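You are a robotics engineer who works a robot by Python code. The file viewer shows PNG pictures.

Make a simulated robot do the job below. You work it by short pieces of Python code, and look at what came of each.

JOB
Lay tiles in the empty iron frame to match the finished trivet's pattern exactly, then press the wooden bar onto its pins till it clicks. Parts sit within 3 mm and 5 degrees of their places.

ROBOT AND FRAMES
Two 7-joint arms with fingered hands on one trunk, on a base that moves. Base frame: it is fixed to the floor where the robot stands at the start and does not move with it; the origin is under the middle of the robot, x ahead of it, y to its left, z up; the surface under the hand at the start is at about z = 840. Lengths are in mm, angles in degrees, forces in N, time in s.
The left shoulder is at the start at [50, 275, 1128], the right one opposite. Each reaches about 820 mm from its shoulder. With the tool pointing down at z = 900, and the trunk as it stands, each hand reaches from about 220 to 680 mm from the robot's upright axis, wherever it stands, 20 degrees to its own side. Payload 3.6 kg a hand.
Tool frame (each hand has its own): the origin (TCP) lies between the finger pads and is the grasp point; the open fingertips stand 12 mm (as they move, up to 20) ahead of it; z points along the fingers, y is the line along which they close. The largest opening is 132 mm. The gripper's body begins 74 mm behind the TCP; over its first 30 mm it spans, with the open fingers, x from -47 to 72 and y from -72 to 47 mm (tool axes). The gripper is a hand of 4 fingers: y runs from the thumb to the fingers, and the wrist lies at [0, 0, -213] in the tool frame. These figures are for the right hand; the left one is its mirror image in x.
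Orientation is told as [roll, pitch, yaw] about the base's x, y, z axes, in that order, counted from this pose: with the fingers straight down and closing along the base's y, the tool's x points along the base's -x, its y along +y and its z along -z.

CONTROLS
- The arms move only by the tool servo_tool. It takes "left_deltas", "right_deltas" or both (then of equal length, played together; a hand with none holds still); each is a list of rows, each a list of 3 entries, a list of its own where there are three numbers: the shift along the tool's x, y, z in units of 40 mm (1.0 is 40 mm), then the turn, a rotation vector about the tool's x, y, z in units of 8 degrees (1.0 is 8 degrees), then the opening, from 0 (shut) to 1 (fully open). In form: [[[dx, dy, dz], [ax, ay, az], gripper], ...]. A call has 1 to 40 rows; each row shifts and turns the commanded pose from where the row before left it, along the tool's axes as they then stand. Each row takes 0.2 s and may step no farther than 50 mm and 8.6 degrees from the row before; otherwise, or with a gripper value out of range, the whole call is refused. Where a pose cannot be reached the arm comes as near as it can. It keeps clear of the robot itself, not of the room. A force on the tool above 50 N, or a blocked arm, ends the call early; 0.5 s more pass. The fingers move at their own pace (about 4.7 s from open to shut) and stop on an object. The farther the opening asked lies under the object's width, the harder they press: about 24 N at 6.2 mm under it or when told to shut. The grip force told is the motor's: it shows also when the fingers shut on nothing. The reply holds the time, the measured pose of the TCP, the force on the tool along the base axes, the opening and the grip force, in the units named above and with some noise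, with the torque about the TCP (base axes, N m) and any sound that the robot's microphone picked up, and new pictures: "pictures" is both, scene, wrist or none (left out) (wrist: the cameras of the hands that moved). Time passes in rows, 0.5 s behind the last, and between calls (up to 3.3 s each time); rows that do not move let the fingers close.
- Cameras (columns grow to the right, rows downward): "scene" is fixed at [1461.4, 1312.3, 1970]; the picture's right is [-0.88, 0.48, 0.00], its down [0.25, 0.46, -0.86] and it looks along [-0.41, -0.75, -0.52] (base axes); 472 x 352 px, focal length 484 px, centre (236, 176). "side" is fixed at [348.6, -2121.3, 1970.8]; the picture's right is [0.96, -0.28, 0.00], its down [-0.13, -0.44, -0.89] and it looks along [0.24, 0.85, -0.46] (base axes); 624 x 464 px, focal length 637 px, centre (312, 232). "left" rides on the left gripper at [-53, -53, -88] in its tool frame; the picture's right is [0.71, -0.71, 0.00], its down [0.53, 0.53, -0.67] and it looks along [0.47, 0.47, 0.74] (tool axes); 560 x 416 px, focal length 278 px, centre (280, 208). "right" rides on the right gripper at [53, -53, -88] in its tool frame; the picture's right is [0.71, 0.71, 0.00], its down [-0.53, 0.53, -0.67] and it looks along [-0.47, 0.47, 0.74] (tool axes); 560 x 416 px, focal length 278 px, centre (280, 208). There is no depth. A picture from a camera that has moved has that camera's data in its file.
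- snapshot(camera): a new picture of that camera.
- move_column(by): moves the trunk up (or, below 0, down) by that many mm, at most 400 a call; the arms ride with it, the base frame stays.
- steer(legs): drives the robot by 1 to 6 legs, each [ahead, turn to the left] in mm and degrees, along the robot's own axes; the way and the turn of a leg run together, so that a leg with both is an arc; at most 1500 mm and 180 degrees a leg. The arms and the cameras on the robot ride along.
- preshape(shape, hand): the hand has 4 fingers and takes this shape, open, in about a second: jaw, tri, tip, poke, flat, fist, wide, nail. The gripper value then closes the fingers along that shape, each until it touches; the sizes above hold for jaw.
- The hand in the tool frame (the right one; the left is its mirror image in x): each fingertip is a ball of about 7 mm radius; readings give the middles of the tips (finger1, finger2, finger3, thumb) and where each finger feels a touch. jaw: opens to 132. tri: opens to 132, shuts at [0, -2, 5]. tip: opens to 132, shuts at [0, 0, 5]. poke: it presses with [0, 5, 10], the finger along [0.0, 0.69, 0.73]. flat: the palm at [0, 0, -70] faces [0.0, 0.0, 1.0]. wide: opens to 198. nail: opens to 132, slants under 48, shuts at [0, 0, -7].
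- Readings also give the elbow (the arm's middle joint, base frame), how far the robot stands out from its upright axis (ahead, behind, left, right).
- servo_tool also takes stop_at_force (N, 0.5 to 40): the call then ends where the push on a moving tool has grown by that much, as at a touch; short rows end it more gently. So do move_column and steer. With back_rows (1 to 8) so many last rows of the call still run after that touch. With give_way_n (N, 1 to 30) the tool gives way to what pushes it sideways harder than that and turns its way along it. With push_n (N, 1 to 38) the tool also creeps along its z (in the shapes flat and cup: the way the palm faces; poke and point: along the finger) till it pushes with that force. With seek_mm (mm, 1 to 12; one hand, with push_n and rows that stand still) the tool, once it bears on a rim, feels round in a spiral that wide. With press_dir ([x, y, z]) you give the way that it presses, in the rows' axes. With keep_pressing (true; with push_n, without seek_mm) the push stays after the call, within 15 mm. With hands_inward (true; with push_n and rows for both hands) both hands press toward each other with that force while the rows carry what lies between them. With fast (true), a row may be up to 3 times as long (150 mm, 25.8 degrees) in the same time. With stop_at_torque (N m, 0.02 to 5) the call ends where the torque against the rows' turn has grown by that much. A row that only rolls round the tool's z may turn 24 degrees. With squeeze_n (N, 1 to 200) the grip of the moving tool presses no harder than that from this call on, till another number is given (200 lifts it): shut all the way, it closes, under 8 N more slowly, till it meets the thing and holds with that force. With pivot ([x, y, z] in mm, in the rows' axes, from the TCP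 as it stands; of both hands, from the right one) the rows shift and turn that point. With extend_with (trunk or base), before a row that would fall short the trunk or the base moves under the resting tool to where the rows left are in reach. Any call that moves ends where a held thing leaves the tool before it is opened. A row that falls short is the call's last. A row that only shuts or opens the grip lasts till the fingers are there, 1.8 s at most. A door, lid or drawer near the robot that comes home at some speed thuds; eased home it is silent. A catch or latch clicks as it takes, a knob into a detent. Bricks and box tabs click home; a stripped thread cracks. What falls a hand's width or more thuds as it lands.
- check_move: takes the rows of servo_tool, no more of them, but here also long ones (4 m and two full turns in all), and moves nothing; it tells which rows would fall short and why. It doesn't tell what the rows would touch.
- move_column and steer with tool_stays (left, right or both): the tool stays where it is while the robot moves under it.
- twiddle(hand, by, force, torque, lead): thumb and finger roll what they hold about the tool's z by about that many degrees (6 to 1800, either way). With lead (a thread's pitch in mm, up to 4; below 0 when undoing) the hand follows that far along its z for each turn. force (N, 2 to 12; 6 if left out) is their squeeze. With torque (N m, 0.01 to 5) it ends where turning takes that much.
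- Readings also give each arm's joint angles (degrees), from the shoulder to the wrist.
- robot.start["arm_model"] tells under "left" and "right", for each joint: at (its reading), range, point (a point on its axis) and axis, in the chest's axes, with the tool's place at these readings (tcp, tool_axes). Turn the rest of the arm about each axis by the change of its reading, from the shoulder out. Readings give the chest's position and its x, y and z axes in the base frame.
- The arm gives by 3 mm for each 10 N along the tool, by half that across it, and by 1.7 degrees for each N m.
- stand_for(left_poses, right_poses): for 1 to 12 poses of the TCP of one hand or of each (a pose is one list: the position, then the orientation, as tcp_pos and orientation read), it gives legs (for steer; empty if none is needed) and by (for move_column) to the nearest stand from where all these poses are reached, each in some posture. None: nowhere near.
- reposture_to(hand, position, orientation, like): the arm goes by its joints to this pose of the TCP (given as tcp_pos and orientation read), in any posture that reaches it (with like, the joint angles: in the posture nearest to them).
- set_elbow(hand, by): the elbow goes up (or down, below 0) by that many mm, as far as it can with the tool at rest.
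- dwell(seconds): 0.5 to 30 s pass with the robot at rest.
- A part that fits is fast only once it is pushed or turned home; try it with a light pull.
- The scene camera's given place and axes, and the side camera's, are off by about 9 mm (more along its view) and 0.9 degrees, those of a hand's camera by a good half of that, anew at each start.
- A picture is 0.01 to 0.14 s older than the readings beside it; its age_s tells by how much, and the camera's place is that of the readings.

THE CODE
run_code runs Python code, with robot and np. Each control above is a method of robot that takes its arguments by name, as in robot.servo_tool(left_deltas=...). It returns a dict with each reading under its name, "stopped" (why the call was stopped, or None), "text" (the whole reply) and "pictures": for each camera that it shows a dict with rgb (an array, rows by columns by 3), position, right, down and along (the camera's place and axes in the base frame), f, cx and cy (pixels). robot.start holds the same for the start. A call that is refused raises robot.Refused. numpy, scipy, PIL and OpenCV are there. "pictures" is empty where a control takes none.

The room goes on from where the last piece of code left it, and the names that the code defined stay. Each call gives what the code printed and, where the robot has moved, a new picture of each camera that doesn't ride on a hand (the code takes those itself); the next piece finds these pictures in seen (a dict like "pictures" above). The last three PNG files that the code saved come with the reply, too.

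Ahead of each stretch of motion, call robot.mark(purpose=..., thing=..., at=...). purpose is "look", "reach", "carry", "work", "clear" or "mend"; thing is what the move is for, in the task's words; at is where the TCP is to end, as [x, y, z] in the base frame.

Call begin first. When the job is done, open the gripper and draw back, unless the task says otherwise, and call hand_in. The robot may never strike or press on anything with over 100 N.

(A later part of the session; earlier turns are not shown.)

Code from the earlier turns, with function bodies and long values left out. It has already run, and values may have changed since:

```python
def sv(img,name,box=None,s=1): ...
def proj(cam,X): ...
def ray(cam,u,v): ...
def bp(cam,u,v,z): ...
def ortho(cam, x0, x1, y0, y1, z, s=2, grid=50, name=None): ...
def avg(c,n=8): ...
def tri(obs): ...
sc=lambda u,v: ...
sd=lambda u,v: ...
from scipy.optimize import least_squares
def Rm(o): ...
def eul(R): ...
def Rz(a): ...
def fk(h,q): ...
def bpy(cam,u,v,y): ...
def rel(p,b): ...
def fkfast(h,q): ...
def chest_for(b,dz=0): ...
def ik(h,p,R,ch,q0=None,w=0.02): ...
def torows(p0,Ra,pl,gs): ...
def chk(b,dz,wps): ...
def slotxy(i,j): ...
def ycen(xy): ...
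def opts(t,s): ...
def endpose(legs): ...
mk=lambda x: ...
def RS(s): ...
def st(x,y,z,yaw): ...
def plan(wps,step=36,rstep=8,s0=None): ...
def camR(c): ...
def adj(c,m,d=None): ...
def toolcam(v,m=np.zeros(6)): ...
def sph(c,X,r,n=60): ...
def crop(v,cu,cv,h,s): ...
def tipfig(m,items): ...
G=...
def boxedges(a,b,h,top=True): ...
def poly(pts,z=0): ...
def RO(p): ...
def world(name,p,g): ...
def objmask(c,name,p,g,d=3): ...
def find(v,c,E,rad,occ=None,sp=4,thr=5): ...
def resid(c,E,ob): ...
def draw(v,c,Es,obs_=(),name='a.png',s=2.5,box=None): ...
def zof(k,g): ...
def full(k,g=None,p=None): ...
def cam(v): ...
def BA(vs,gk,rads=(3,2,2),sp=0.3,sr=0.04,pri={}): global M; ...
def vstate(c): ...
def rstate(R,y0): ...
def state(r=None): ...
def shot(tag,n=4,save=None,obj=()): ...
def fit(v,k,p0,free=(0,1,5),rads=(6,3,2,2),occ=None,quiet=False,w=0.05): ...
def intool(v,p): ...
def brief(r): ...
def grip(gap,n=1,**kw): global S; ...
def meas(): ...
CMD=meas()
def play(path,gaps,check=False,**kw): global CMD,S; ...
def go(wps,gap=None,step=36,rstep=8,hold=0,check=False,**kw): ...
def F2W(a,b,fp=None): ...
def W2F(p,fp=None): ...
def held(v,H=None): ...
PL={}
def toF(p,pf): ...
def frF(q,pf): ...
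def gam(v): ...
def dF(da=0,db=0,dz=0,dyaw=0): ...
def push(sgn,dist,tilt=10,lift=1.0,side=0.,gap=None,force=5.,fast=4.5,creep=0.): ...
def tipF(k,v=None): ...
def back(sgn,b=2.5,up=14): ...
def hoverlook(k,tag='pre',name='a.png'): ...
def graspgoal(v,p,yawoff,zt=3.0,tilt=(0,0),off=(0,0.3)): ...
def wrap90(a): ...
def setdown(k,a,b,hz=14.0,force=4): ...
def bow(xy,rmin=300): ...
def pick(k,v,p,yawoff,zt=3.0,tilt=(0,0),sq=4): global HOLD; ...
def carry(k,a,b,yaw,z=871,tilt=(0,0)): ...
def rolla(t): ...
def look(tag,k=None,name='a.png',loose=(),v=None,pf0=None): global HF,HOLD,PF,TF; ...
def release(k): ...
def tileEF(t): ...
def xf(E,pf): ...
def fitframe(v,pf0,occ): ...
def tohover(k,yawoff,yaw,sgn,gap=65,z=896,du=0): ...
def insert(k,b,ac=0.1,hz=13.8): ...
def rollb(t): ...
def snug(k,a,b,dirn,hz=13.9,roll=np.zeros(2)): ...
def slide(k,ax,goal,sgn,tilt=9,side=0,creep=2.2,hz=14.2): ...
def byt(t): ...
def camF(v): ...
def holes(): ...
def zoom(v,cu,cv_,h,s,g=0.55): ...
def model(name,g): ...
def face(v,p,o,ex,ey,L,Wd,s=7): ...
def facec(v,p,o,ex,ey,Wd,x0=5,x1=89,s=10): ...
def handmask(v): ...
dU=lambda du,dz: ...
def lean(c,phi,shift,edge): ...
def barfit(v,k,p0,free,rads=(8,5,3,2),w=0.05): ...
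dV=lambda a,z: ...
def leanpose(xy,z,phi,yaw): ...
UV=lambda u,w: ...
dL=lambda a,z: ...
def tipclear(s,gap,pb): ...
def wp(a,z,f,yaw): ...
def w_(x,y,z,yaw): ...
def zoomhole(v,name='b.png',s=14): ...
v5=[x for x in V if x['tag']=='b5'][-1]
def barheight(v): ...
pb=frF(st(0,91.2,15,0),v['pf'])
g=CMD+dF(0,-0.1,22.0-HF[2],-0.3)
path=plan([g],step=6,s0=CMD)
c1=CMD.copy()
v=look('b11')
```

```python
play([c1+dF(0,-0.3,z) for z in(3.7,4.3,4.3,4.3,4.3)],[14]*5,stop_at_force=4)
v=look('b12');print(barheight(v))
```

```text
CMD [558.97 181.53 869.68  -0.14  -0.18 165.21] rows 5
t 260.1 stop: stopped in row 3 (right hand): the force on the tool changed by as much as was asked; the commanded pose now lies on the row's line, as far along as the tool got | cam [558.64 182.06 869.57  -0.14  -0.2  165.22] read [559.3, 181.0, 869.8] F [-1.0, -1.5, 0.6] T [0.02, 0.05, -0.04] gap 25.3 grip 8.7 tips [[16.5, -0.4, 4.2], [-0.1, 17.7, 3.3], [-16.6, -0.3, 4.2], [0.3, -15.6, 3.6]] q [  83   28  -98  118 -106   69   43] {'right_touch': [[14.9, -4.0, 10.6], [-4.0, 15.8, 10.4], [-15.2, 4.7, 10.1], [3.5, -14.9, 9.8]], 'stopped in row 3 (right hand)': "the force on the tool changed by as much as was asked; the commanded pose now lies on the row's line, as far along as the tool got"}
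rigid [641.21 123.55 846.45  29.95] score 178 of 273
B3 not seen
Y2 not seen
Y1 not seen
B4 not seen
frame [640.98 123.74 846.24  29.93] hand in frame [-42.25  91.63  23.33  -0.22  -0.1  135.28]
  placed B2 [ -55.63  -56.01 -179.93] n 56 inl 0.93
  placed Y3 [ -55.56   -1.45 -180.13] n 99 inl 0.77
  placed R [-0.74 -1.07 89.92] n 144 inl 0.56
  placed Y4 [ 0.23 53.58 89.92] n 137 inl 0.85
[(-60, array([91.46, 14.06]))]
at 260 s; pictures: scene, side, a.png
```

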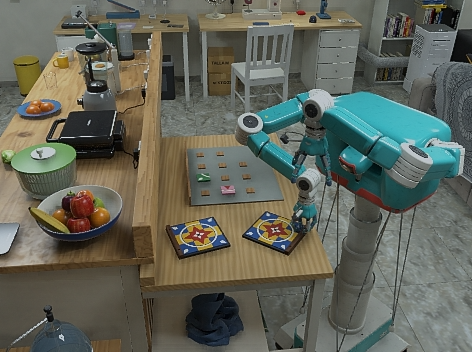

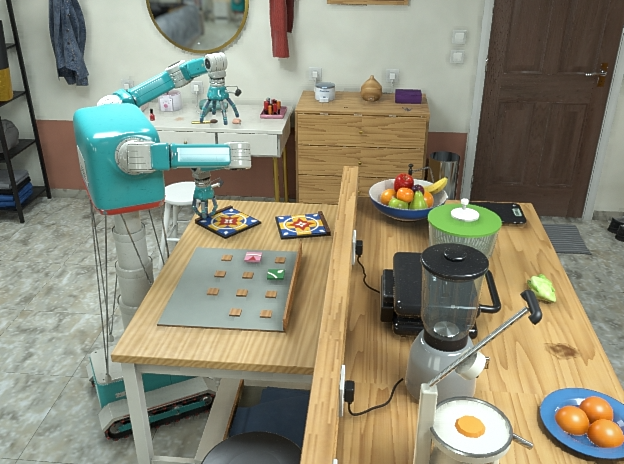

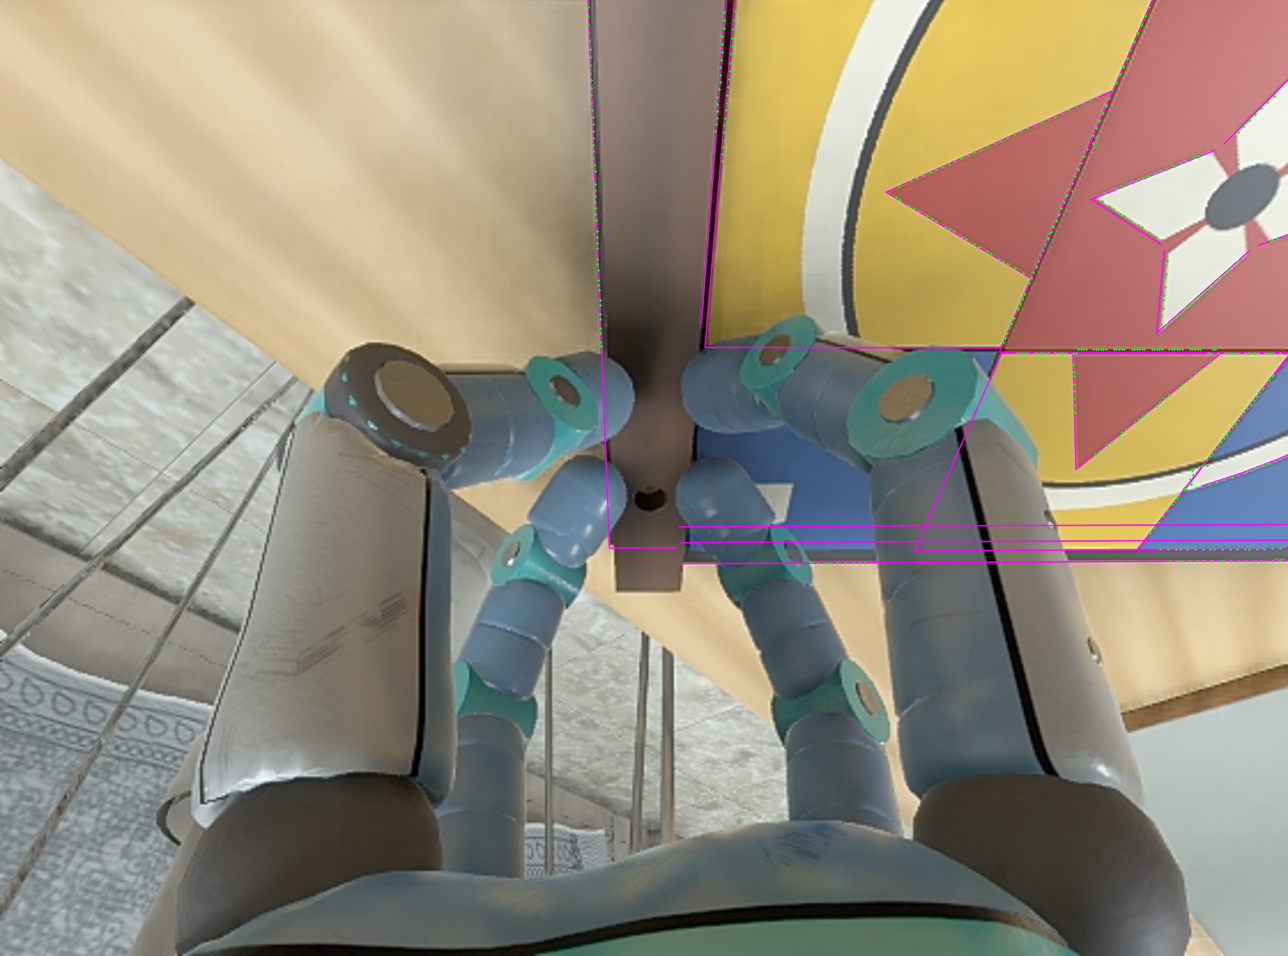

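```python
e=CMD+dF(15,-80,115)
robot.mark(purpose='clear',thing='wooden bar',at=list(map(float,e[:3])))
grip(36,1)
path=plan([CMD+dF(0,0,25),e],step=26,s0=CMD)
play(path,[40]+[132]*(len(path)-1),check=True,squeeze_n=200)
v=look('end',loose=tuple(PL));print(barheight(v))
sv(v['rgb'],'b.png',s=2)
s=avg('side');sv(s['rgb'],'c.png',box=(140,190,350,340),s=5)
```

```text
t 261.2 stop: None | cam [559.18 184.55 871.81  -0.12  -0.24 165.35] read [559.0, 181.7, 870.1] F [-0.4, -0.3, -0.7] T [0.01, 0.0, 0.04] gap 36.9 grip 0.1 tips [[24.1, 0.1, 4.7], [0.0, 25.7, 5.4], [-25.2, 0.4, 5.3], [-0.1, -24.5, 5.0]] q [  83   28  -98  118 -106   69   43] {'left_mean force': [0.2, 0.06, -0.25], 'right_mean force': [-0.33, -1.19, 0.2]}
CMD [611.81 119.62 984.68  -0.14  -0.18 165.21] rows 8
t 263.2 stop: None | cam [614.46 120.77 983.89  -0.13  -0.26 165.4 ] read [612.7, 119.1, 985.4] F [0.4, 0.0, 0.0] T [-0.04, 0.02, 0.02] gap 131.4 grip 0.0 tips [[71.6, -0.3, 4.8], [-0.9, 72.1, 5.1], [-73.8, 0.4, 5.2], [0.4, -72.7, 4.7]] q [ 91  49 -88 125 -90  74  28] {}
rigid [642.92 123.59 846.26  29.94] score 333 of 448
B3 not seen
Y1 not seen
B4 not seen
frame [643.17 123.65 846.12  29.9 ] hand in frame [-26.32  11.81 137.77  -0.25  -0.16 135.5 ]
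  placed B2 [ -55.92  -55.65 -179.96] n 113 inl 0.78
  placed Y2 [ -0.4  -55.76 -90.  ] n 130 inl 0.92
  placed Y3 [ -56.01   -0.81 -179.95] n 105 inl 0.90
  placed R [-0.84 -0.78 90.03] n 153 inl 0.61
  placed B1 [-55.59  54.37  90.22] n 113 inl 0.70
  placed Y4 [-0.1  54.19 89.85] n 107 inl 0.81
[(-60, array([90.42, 13.12]))]
at 263 s; pictures: scene, side, a.png, b.png, c.png
```

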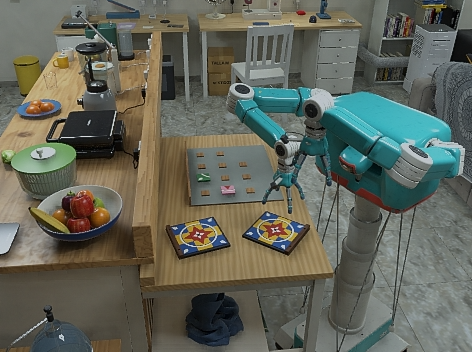

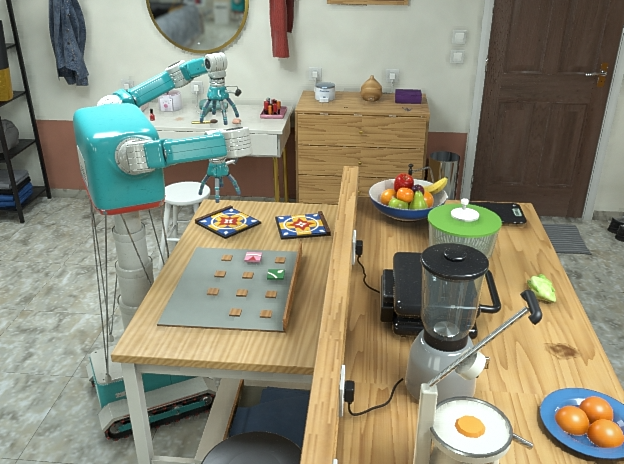

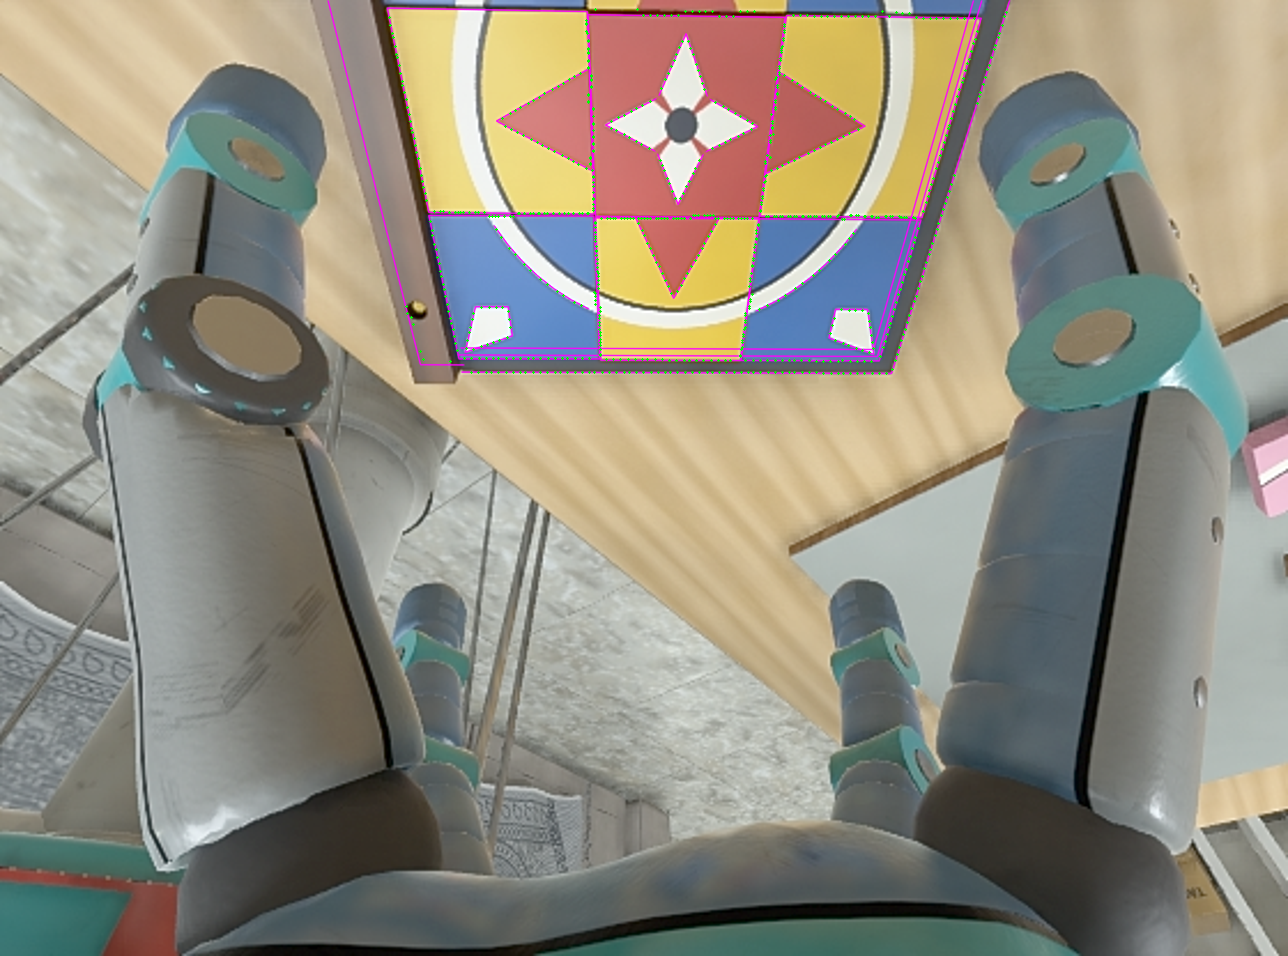

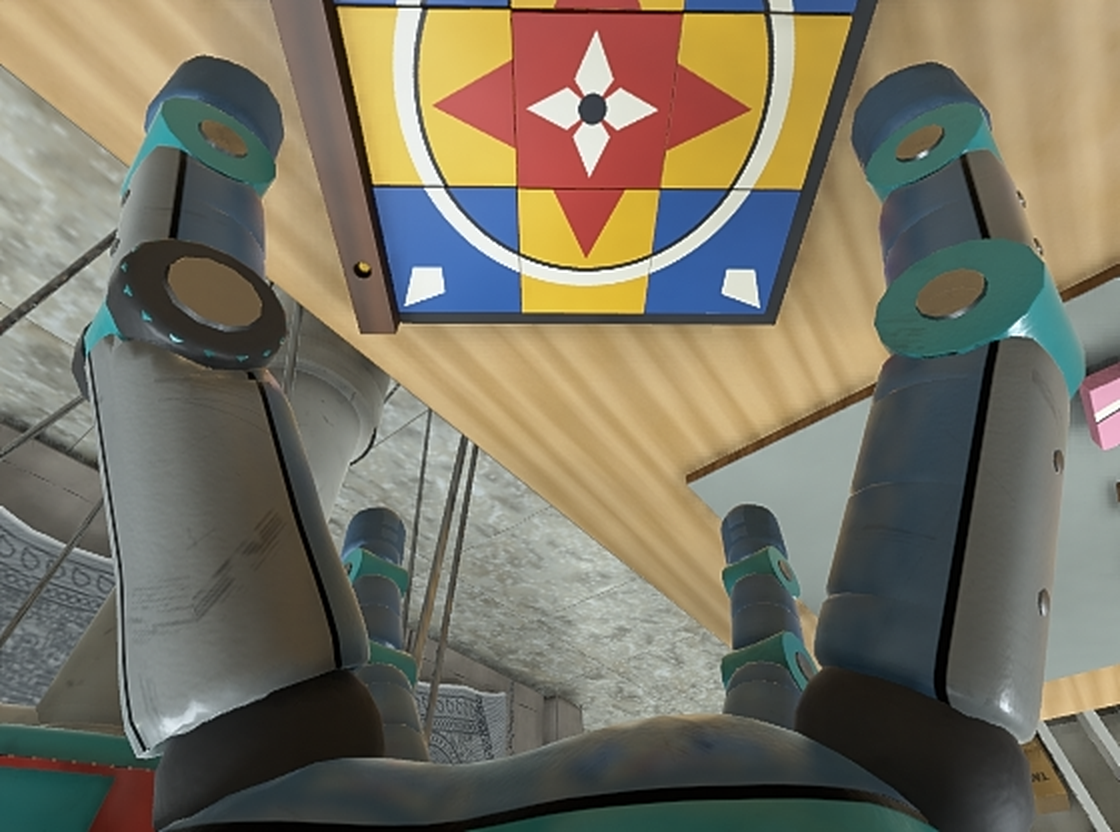

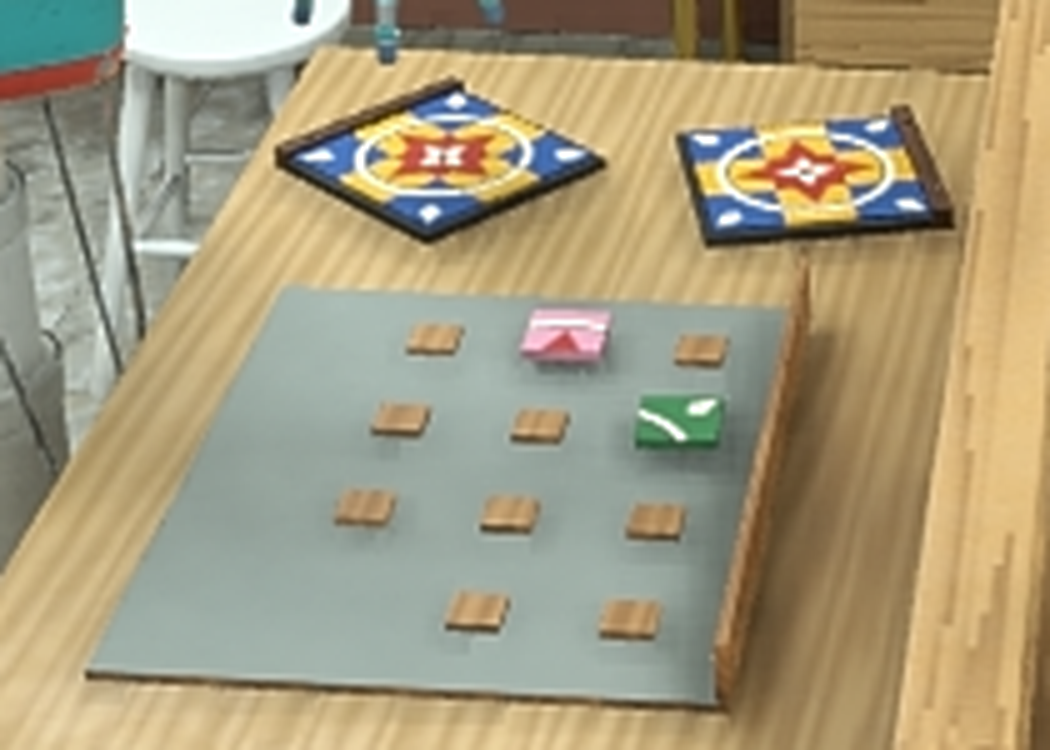

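```python
s=avg('scene',12);sv(s['rgb'],'a.png',box=(155,195,325,270),s=7)
l=avg('left',4);sv(l['rgb'],'b.png',s=2)
print(PL)
```

```text
{'B3': array([ 55.4 , -55.5 ,   8.62,   0.  ,   0.  , -89.99]), 'B2': array([ -55.6 ,  -55.6 ,    8.62,    0.  ,    0.  , -180.  ]), 'Y2': array([ -0.16, -55.66,   8.62,   0.  ,   0.  , -89.96]), 'Y1': array([55.5 , -0.85,  8.62,  0.  ,  0.  , -0.2 ]), 'Y3': array([ -55.6 ,   -0.9 ,    8.62,    0.  ,    0.  , -180.09]), 'R': array([-0.54, -0.95,  8.62,  0.  ,  0.  , 89.93]), 'B4': array([55.63, 54.67,  8.62,  0.  ,  0.  ,  0.14]), 'B1': array([-54.9 ,  54.25,   8.62,   0.  ,   0.  ,  89.91]), 'Y4': array([ 0.23, 54.07,  8.62,  0.  ,  0.  , 89.94])}
at 263 s; pictures: a.png, b.png
```

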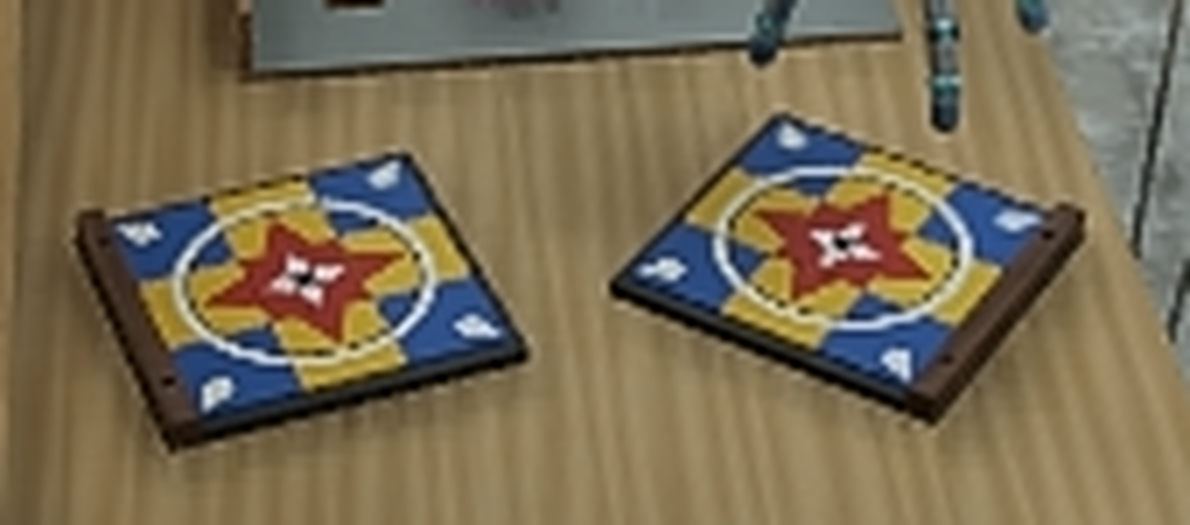

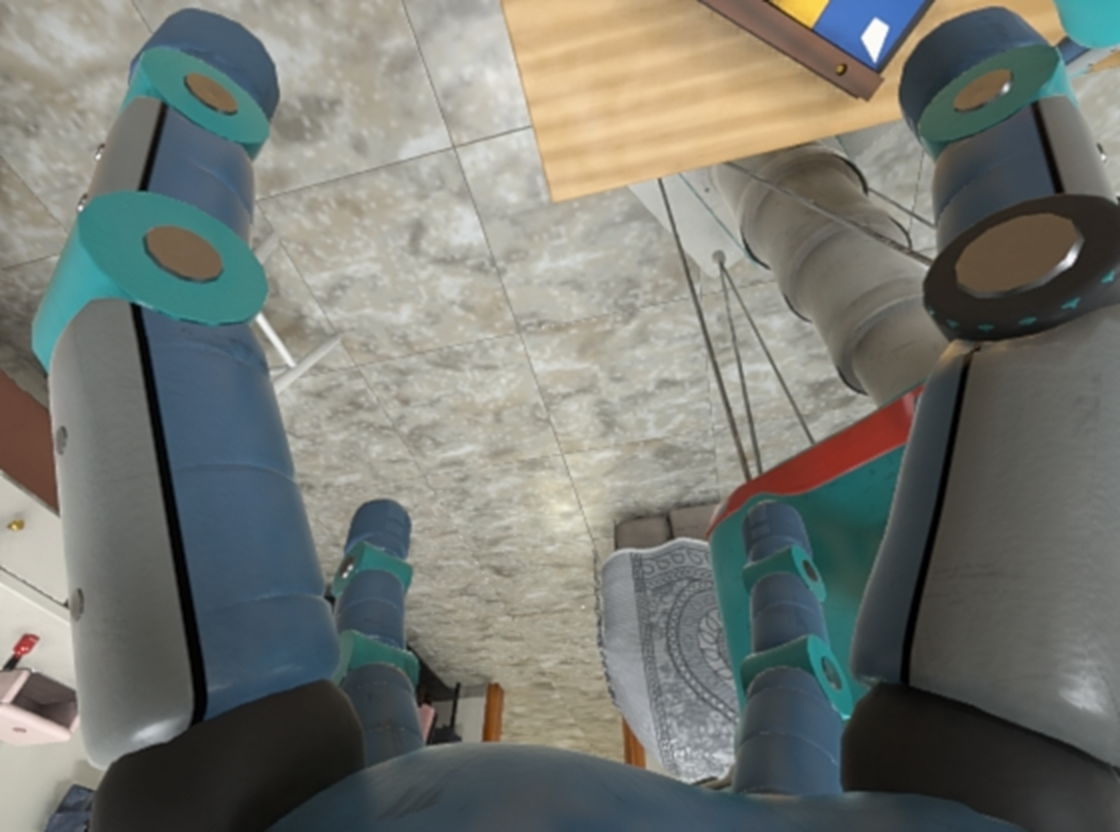

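Request:
hand_in()

```text
Handed in.
```

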